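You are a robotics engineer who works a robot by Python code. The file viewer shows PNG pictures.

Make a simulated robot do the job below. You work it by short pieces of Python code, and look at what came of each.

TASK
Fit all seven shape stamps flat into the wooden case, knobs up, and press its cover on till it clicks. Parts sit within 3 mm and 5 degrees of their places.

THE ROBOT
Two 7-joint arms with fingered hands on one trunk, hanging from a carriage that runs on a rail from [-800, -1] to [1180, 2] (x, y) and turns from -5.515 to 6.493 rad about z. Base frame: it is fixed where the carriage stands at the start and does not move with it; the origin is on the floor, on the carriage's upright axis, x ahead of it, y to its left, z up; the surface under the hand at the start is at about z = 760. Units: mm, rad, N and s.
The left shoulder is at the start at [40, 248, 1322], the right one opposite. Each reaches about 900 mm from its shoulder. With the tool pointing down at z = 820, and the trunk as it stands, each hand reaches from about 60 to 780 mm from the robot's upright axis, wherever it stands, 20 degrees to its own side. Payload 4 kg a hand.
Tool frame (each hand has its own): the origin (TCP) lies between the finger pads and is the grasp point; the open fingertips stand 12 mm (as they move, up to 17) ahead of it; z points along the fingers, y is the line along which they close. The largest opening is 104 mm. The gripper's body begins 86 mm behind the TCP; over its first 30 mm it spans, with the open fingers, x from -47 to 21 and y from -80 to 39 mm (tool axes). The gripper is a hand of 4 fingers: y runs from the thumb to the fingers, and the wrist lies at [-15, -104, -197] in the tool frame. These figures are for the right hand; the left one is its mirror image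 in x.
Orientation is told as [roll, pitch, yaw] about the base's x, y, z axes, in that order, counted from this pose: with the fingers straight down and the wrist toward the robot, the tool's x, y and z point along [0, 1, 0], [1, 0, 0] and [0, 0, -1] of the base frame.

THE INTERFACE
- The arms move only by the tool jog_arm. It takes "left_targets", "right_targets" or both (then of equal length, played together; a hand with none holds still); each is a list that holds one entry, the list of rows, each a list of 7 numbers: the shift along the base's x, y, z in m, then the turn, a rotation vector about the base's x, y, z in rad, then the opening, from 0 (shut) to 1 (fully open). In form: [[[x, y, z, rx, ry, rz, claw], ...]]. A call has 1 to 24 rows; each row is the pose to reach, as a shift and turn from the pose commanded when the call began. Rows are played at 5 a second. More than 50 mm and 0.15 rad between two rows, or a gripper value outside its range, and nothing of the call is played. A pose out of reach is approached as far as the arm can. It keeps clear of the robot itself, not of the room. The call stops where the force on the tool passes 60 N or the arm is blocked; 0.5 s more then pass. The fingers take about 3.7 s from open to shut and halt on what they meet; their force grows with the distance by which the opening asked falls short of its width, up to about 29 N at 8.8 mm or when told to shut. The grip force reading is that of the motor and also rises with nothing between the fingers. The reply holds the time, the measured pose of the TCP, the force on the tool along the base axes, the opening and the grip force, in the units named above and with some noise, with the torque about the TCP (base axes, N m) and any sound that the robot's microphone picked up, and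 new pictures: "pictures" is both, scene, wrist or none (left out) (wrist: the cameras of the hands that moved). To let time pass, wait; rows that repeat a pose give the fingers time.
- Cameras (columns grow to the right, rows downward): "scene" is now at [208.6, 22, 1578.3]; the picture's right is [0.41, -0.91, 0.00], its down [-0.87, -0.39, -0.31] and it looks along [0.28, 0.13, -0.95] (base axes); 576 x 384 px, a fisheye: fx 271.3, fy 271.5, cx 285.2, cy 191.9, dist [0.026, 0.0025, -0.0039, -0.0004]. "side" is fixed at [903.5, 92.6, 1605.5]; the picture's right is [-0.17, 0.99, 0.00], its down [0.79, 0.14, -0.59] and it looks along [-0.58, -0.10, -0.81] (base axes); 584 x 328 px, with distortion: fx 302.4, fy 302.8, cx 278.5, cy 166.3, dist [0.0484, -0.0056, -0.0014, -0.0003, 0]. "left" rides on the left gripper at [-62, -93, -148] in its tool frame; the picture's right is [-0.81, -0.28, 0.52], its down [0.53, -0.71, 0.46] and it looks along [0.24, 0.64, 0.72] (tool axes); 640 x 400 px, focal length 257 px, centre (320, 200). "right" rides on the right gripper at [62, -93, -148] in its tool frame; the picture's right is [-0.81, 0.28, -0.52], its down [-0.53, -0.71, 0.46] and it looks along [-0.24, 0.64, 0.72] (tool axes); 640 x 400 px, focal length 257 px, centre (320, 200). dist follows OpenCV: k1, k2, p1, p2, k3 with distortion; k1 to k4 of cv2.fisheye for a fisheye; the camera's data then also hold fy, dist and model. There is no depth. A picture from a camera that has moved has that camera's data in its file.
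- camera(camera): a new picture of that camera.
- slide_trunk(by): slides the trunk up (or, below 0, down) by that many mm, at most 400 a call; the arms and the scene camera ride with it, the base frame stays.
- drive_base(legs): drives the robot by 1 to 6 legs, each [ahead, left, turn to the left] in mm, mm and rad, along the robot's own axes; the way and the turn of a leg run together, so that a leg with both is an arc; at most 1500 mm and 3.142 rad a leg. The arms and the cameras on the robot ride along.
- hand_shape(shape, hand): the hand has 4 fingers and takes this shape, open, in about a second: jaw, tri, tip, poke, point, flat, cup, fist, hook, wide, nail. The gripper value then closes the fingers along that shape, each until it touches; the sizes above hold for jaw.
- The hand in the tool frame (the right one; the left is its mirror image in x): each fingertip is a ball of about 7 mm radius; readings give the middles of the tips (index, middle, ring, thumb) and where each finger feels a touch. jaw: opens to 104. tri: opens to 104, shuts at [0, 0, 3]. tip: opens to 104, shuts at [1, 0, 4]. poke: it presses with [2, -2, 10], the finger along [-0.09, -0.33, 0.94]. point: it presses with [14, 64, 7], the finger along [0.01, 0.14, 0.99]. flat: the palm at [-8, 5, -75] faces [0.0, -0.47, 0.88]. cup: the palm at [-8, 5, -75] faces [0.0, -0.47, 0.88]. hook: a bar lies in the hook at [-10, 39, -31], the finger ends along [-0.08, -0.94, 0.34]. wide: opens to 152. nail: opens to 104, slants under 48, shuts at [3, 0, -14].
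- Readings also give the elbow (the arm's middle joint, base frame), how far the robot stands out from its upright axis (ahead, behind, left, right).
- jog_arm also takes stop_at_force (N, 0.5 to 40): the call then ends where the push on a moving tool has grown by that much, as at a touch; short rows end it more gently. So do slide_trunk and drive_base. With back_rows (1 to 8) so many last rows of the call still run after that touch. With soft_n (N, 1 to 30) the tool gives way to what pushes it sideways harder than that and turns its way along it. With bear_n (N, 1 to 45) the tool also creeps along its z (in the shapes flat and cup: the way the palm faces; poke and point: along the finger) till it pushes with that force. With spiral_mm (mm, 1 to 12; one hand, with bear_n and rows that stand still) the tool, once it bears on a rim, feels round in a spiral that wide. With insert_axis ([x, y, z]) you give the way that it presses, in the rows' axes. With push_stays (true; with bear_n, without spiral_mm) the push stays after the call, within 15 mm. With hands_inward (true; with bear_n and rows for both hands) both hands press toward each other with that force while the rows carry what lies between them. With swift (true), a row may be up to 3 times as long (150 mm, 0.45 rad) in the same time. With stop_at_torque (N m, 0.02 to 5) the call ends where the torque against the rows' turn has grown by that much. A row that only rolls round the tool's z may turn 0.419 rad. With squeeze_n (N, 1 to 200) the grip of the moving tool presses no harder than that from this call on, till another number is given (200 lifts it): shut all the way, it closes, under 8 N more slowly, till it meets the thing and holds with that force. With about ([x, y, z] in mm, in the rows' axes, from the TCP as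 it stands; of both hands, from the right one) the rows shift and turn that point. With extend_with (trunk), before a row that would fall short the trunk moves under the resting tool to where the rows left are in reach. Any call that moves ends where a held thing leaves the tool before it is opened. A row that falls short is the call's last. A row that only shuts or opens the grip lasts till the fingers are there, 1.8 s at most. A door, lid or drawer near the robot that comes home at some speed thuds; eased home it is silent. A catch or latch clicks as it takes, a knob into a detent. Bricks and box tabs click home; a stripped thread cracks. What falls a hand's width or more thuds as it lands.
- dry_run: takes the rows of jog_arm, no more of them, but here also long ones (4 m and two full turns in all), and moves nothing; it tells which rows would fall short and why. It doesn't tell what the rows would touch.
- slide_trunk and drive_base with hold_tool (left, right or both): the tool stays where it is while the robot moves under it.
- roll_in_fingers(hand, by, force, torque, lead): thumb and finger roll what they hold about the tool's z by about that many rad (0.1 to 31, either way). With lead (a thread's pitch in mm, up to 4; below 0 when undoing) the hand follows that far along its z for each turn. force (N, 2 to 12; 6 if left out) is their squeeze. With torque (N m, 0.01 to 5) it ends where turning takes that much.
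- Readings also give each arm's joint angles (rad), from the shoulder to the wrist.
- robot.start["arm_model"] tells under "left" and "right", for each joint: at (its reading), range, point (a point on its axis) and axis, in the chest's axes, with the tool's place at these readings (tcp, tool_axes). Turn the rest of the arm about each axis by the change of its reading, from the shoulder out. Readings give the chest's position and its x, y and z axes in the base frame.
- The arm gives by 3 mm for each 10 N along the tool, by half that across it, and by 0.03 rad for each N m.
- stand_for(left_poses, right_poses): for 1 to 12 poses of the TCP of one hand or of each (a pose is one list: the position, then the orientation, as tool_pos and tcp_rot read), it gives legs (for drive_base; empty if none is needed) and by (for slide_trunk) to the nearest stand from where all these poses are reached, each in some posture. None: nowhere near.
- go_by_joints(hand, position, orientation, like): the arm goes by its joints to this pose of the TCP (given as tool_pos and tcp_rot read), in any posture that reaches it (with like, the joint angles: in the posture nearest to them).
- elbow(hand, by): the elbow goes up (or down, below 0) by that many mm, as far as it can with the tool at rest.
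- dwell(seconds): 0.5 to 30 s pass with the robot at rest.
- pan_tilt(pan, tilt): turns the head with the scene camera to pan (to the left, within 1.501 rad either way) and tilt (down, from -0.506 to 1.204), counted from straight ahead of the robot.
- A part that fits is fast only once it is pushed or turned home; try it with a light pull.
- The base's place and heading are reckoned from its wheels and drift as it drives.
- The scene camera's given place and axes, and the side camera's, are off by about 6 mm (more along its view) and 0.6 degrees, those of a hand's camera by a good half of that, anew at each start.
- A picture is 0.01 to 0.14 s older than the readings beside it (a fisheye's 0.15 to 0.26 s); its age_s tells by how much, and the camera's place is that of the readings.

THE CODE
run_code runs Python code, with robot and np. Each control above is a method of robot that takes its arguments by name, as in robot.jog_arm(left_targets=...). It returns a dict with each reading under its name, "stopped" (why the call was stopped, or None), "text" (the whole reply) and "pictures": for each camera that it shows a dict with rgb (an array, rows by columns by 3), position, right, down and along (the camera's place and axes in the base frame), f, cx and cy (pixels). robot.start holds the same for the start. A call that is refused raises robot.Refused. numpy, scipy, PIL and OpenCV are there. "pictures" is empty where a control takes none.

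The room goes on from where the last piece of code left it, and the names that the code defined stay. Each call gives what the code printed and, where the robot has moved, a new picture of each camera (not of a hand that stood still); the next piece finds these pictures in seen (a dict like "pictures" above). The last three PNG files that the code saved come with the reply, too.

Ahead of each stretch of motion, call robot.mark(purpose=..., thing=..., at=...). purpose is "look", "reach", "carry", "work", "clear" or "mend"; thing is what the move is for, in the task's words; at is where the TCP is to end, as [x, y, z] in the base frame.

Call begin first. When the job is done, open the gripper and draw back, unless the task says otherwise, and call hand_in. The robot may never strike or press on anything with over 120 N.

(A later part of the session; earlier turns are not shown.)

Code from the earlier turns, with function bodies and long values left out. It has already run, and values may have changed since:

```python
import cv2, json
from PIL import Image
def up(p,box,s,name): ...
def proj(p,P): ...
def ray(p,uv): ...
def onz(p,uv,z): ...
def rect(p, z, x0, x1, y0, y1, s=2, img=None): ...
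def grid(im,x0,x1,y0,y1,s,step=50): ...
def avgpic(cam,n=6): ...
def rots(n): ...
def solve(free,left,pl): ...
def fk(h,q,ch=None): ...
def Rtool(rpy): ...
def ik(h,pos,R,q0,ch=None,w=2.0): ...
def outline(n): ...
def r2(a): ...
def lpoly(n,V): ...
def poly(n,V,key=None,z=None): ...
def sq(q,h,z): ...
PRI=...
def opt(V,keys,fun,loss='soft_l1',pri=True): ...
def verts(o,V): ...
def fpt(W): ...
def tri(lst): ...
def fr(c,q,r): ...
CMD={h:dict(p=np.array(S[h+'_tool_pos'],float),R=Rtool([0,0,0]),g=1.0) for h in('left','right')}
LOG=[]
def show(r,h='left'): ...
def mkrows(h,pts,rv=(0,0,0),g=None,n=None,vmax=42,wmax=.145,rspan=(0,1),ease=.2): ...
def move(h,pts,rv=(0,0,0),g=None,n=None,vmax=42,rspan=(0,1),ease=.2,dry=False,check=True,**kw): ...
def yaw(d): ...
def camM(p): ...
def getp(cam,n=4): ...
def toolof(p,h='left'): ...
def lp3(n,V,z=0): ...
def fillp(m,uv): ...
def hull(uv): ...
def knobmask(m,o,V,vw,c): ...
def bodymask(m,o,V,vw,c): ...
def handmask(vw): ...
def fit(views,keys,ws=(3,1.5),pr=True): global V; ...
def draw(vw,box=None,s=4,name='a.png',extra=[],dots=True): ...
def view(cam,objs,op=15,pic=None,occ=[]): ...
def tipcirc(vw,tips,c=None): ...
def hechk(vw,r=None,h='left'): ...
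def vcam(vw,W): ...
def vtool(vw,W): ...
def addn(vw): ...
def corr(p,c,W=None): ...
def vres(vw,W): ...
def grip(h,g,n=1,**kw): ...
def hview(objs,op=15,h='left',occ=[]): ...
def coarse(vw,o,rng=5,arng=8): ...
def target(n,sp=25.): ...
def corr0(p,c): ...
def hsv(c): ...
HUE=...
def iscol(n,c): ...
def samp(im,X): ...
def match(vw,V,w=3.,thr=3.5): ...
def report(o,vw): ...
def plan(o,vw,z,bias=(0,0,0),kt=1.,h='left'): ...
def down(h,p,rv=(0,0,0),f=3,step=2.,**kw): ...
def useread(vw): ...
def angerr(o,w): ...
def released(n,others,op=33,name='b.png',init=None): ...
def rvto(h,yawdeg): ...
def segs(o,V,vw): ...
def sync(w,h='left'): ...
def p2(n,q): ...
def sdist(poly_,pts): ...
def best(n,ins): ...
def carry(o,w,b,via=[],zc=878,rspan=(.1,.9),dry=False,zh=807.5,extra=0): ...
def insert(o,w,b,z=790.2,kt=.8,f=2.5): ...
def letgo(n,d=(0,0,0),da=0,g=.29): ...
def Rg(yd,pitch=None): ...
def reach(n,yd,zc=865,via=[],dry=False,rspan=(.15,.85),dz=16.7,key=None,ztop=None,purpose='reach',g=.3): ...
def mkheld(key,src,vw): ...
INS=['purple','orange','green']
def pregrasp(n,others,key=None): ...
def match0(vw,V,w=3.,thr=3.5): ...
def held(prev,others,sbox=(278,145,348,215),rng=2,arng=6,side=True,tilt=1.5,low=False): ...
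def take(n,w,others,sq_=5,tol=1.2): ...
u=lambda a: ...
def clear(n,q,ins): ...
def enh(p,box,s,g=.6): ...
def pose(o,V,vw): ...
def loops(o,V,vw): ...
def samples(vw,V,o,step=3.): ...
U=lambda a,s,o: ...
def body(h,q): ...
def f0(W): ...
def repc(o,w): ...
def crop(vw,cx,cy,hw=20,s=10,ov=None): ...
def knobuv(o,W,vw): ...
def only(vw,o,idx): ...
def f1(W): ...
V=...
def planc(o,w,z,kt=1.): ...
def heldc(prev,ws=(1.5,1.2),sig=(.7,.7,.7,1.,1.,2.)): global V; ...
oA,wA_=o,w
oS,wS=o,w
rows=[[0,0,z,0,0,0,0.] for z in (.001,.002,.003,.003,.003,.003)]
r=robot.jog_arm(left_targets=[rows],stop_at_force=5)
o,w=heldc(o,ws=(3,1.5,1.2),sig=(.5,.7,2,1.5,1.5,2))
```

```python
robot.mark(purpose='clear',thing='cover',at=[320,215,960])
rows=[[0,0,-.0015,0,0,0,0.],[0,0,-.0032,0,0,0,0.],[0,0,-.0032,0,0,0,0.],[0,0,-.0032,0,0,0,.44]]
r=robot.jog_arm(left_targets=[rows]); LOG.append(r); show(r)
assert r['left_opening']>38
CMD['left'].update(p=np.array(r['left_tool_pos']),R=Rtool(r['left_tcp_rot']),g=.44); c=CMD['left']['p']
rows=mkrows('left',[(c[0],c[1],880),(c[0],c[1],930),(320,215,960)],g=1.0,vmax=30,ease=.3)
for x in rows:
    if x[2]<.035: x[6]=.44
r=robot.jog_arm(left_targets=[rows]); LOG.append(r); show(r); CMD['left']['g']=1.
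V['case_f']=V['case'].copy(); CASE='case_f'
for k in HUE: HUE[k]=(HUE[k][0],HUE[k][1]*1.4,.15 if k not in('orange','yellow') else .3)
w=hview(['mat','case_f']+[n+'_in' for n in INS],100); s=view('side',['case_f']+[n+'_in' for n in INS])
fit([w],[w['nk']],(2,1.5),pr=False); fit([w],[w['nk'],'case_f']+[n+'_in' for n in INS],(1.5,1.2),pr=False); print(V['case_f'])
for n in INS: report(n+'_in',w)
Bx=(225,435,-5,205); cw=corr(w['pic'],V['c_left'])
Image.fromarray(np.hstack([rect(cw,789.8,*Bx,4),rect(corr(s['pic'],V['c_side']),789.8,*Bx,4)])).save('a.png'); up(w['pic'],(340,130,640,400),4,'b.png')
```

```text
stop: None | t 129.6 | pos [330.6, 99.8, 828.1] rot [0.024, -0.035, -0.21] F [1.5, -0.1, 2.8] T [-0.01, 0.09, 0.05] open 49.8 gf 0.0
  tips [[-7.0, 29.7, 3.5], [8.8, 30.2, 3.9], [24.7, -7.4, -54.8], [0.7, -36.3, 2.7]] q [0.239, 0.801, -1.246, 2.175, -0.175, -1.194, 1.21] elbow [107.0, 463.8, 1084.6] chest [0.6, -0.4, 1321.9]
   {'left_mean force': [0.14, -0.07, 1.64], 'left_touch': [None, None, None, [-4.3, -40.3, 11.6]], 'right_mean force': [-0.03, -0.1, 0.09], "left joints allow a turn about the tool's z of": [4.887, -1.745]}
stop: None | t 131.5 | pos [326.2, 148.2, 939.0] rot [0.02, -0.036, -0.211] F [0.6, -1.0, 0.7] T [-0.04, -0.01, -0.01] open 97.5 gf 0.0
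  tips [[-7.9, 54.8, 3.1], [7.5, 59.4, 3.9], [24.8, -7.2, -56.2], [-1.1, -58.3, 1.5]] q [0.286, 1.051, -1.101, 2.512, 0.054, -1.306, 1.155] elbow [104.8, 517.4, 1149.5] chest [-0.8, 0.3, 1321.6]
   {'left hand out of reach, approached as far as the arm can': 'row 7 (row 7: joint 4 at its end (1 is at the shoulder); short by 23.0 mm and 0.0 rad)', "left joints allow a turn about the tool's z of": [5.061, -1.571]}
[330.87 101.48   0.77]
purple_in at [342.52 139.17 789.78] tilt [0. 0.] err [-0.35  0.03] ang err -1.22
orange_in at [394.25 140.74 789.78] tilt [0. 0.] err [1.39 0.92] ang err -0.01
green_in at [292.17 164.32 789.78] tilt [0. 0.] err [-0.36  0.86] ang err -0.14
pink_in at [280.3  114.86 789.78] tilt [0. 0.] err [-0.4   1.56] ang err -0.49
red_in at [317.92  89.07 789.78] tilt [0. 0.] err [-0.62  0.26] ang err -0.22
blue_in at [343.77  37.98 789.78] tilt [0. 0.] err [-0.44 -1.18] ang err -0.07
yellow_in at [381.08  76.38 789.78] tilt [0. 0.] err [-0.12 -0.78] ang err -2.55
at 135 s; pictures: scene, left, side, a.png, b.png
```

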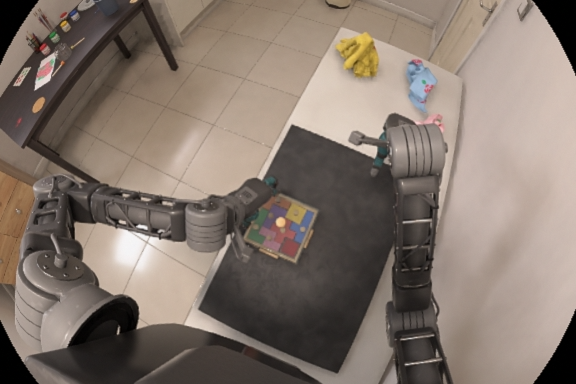

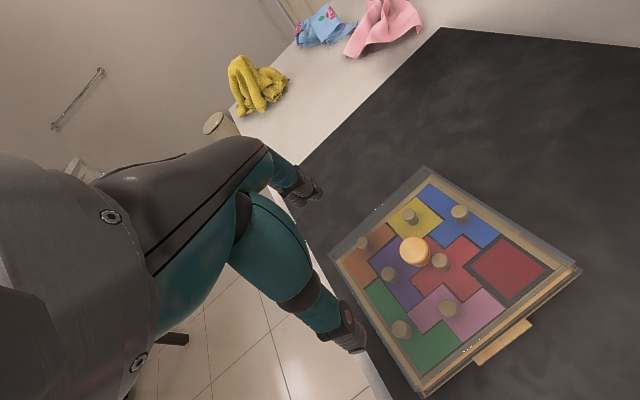

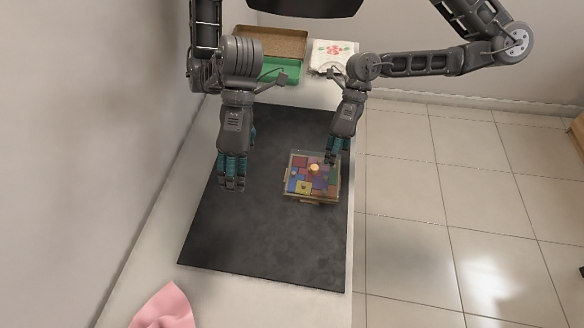

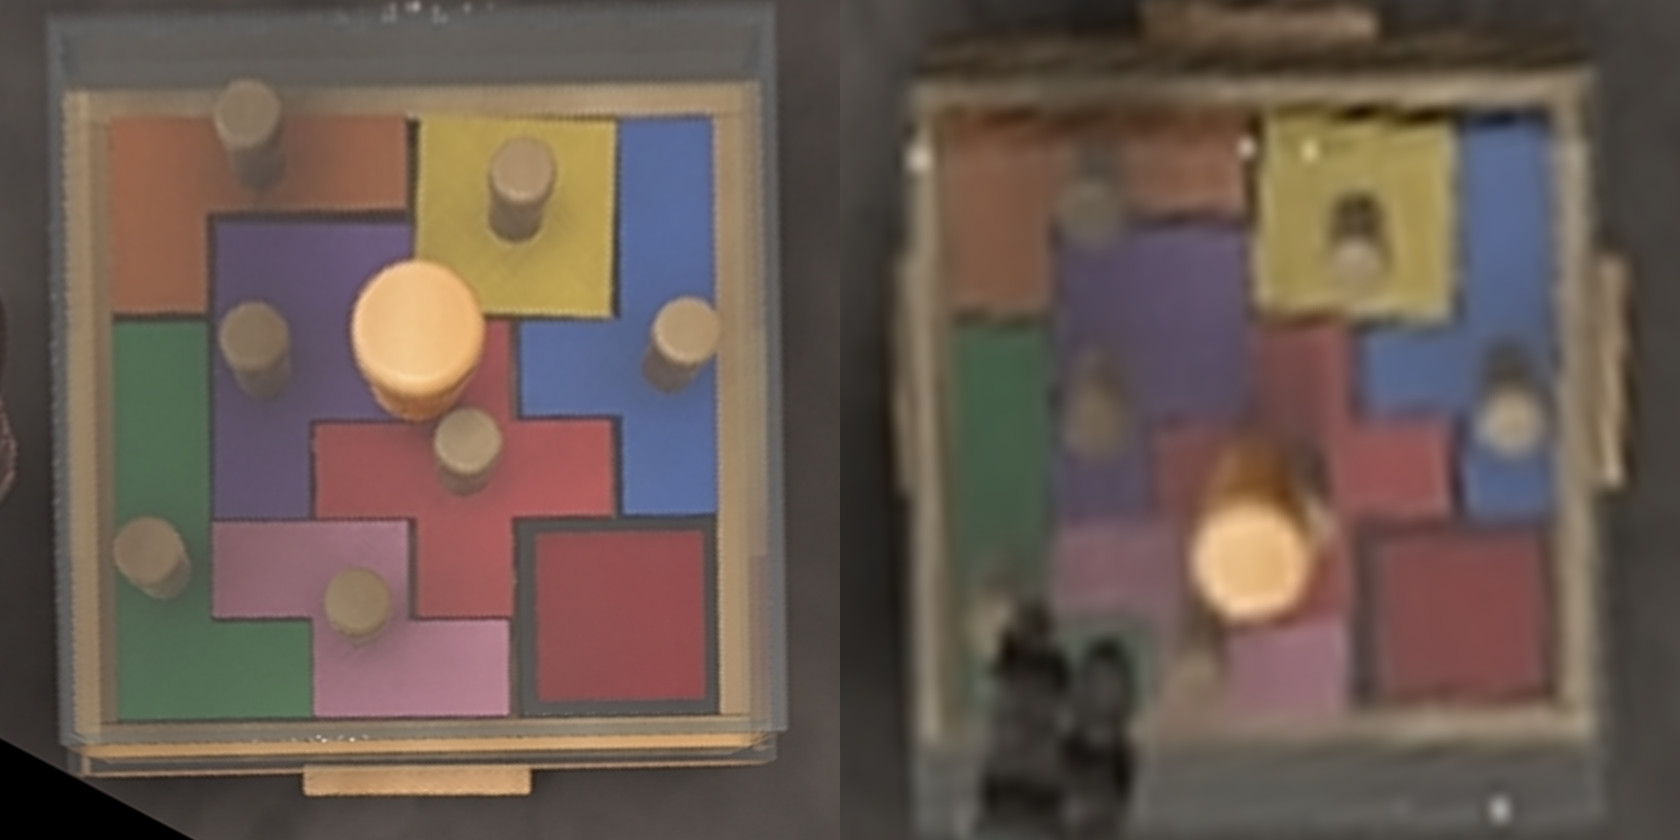

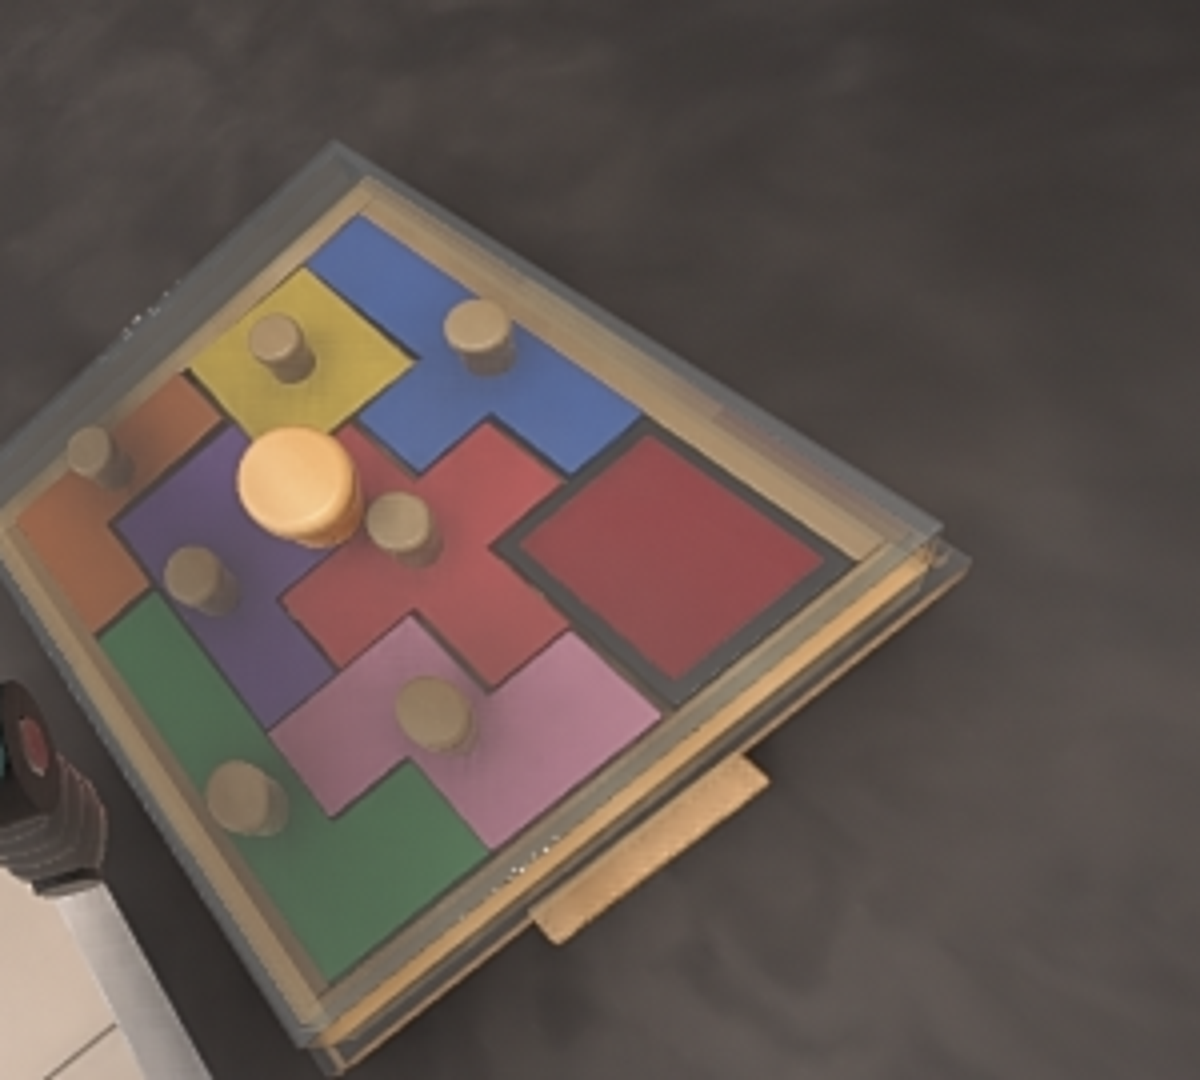

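```python
V['zc']=np.array([814.2]); V['cover_g']=V['case_f'].copy(); mkheld('cover_hF','cover_g',w); PRI['cover_hF']=(V['cover_hF'].copy(),np.array([3,3,3,3,3,3.]))
w['objs']=['cover_hF']; fit([w],['cover_hF'],(1.5,1.0)); repc('cover_hF',w); draw(w,(315,150,600,400),4)
print([(i,x.get('heard')) for i,x in enumerate(LOG) if x.get('heard')])
```

```text
cover_hF [   8.91  -49.29 -123.94   -1.43    1.61   13.1 ] +- [0.05 0.1  0.17 0.18 0.12 0.05]
n,med [(150, 0.28)]
cover z 814.6 tilt [-0.51  0.23] top err [-0.19 -0.21] skirt err [ 0.1  -0.35] ang err 0.28
[(61, 'snap')]
at 135 s; pictures: a.png
```

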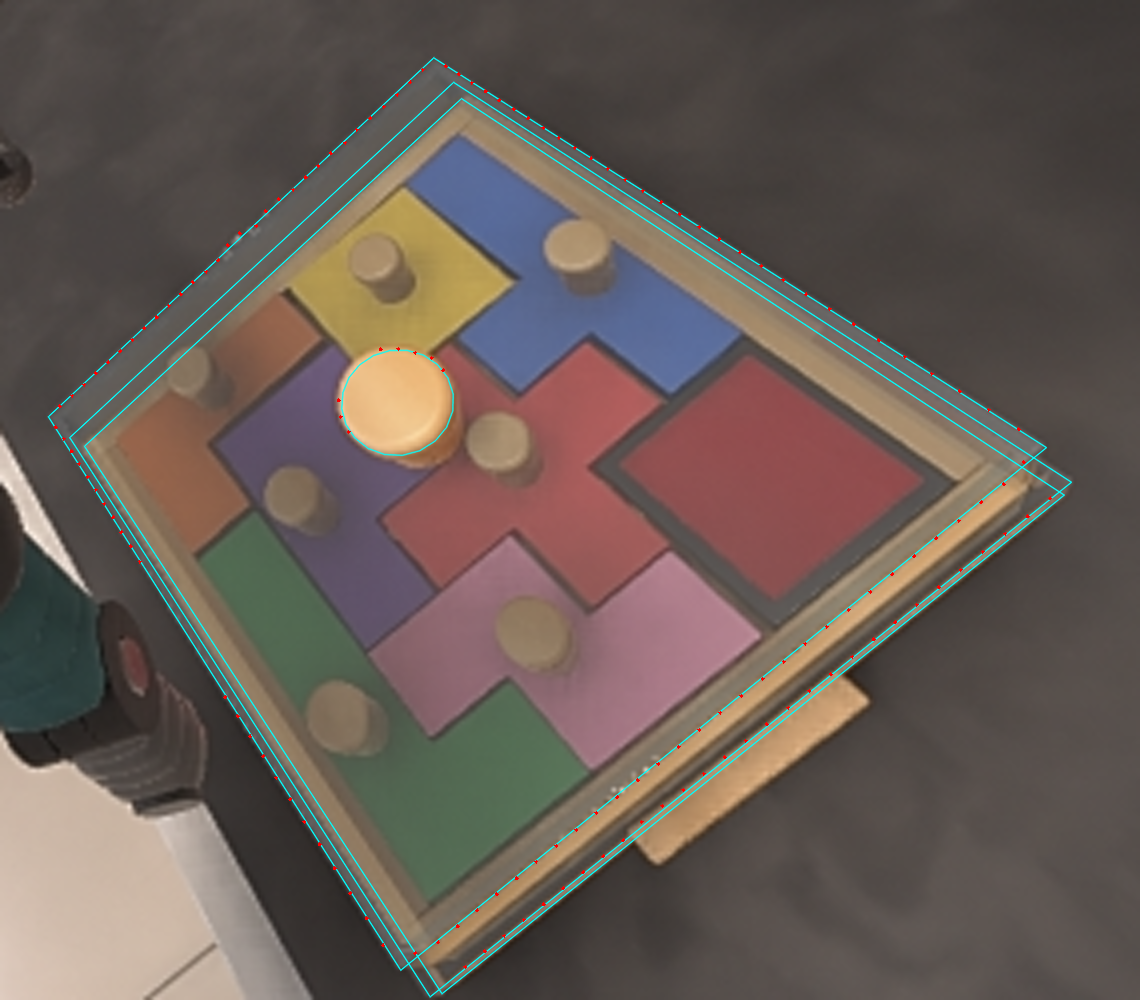

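Request:
hand_in()

```text
Handed in.
```

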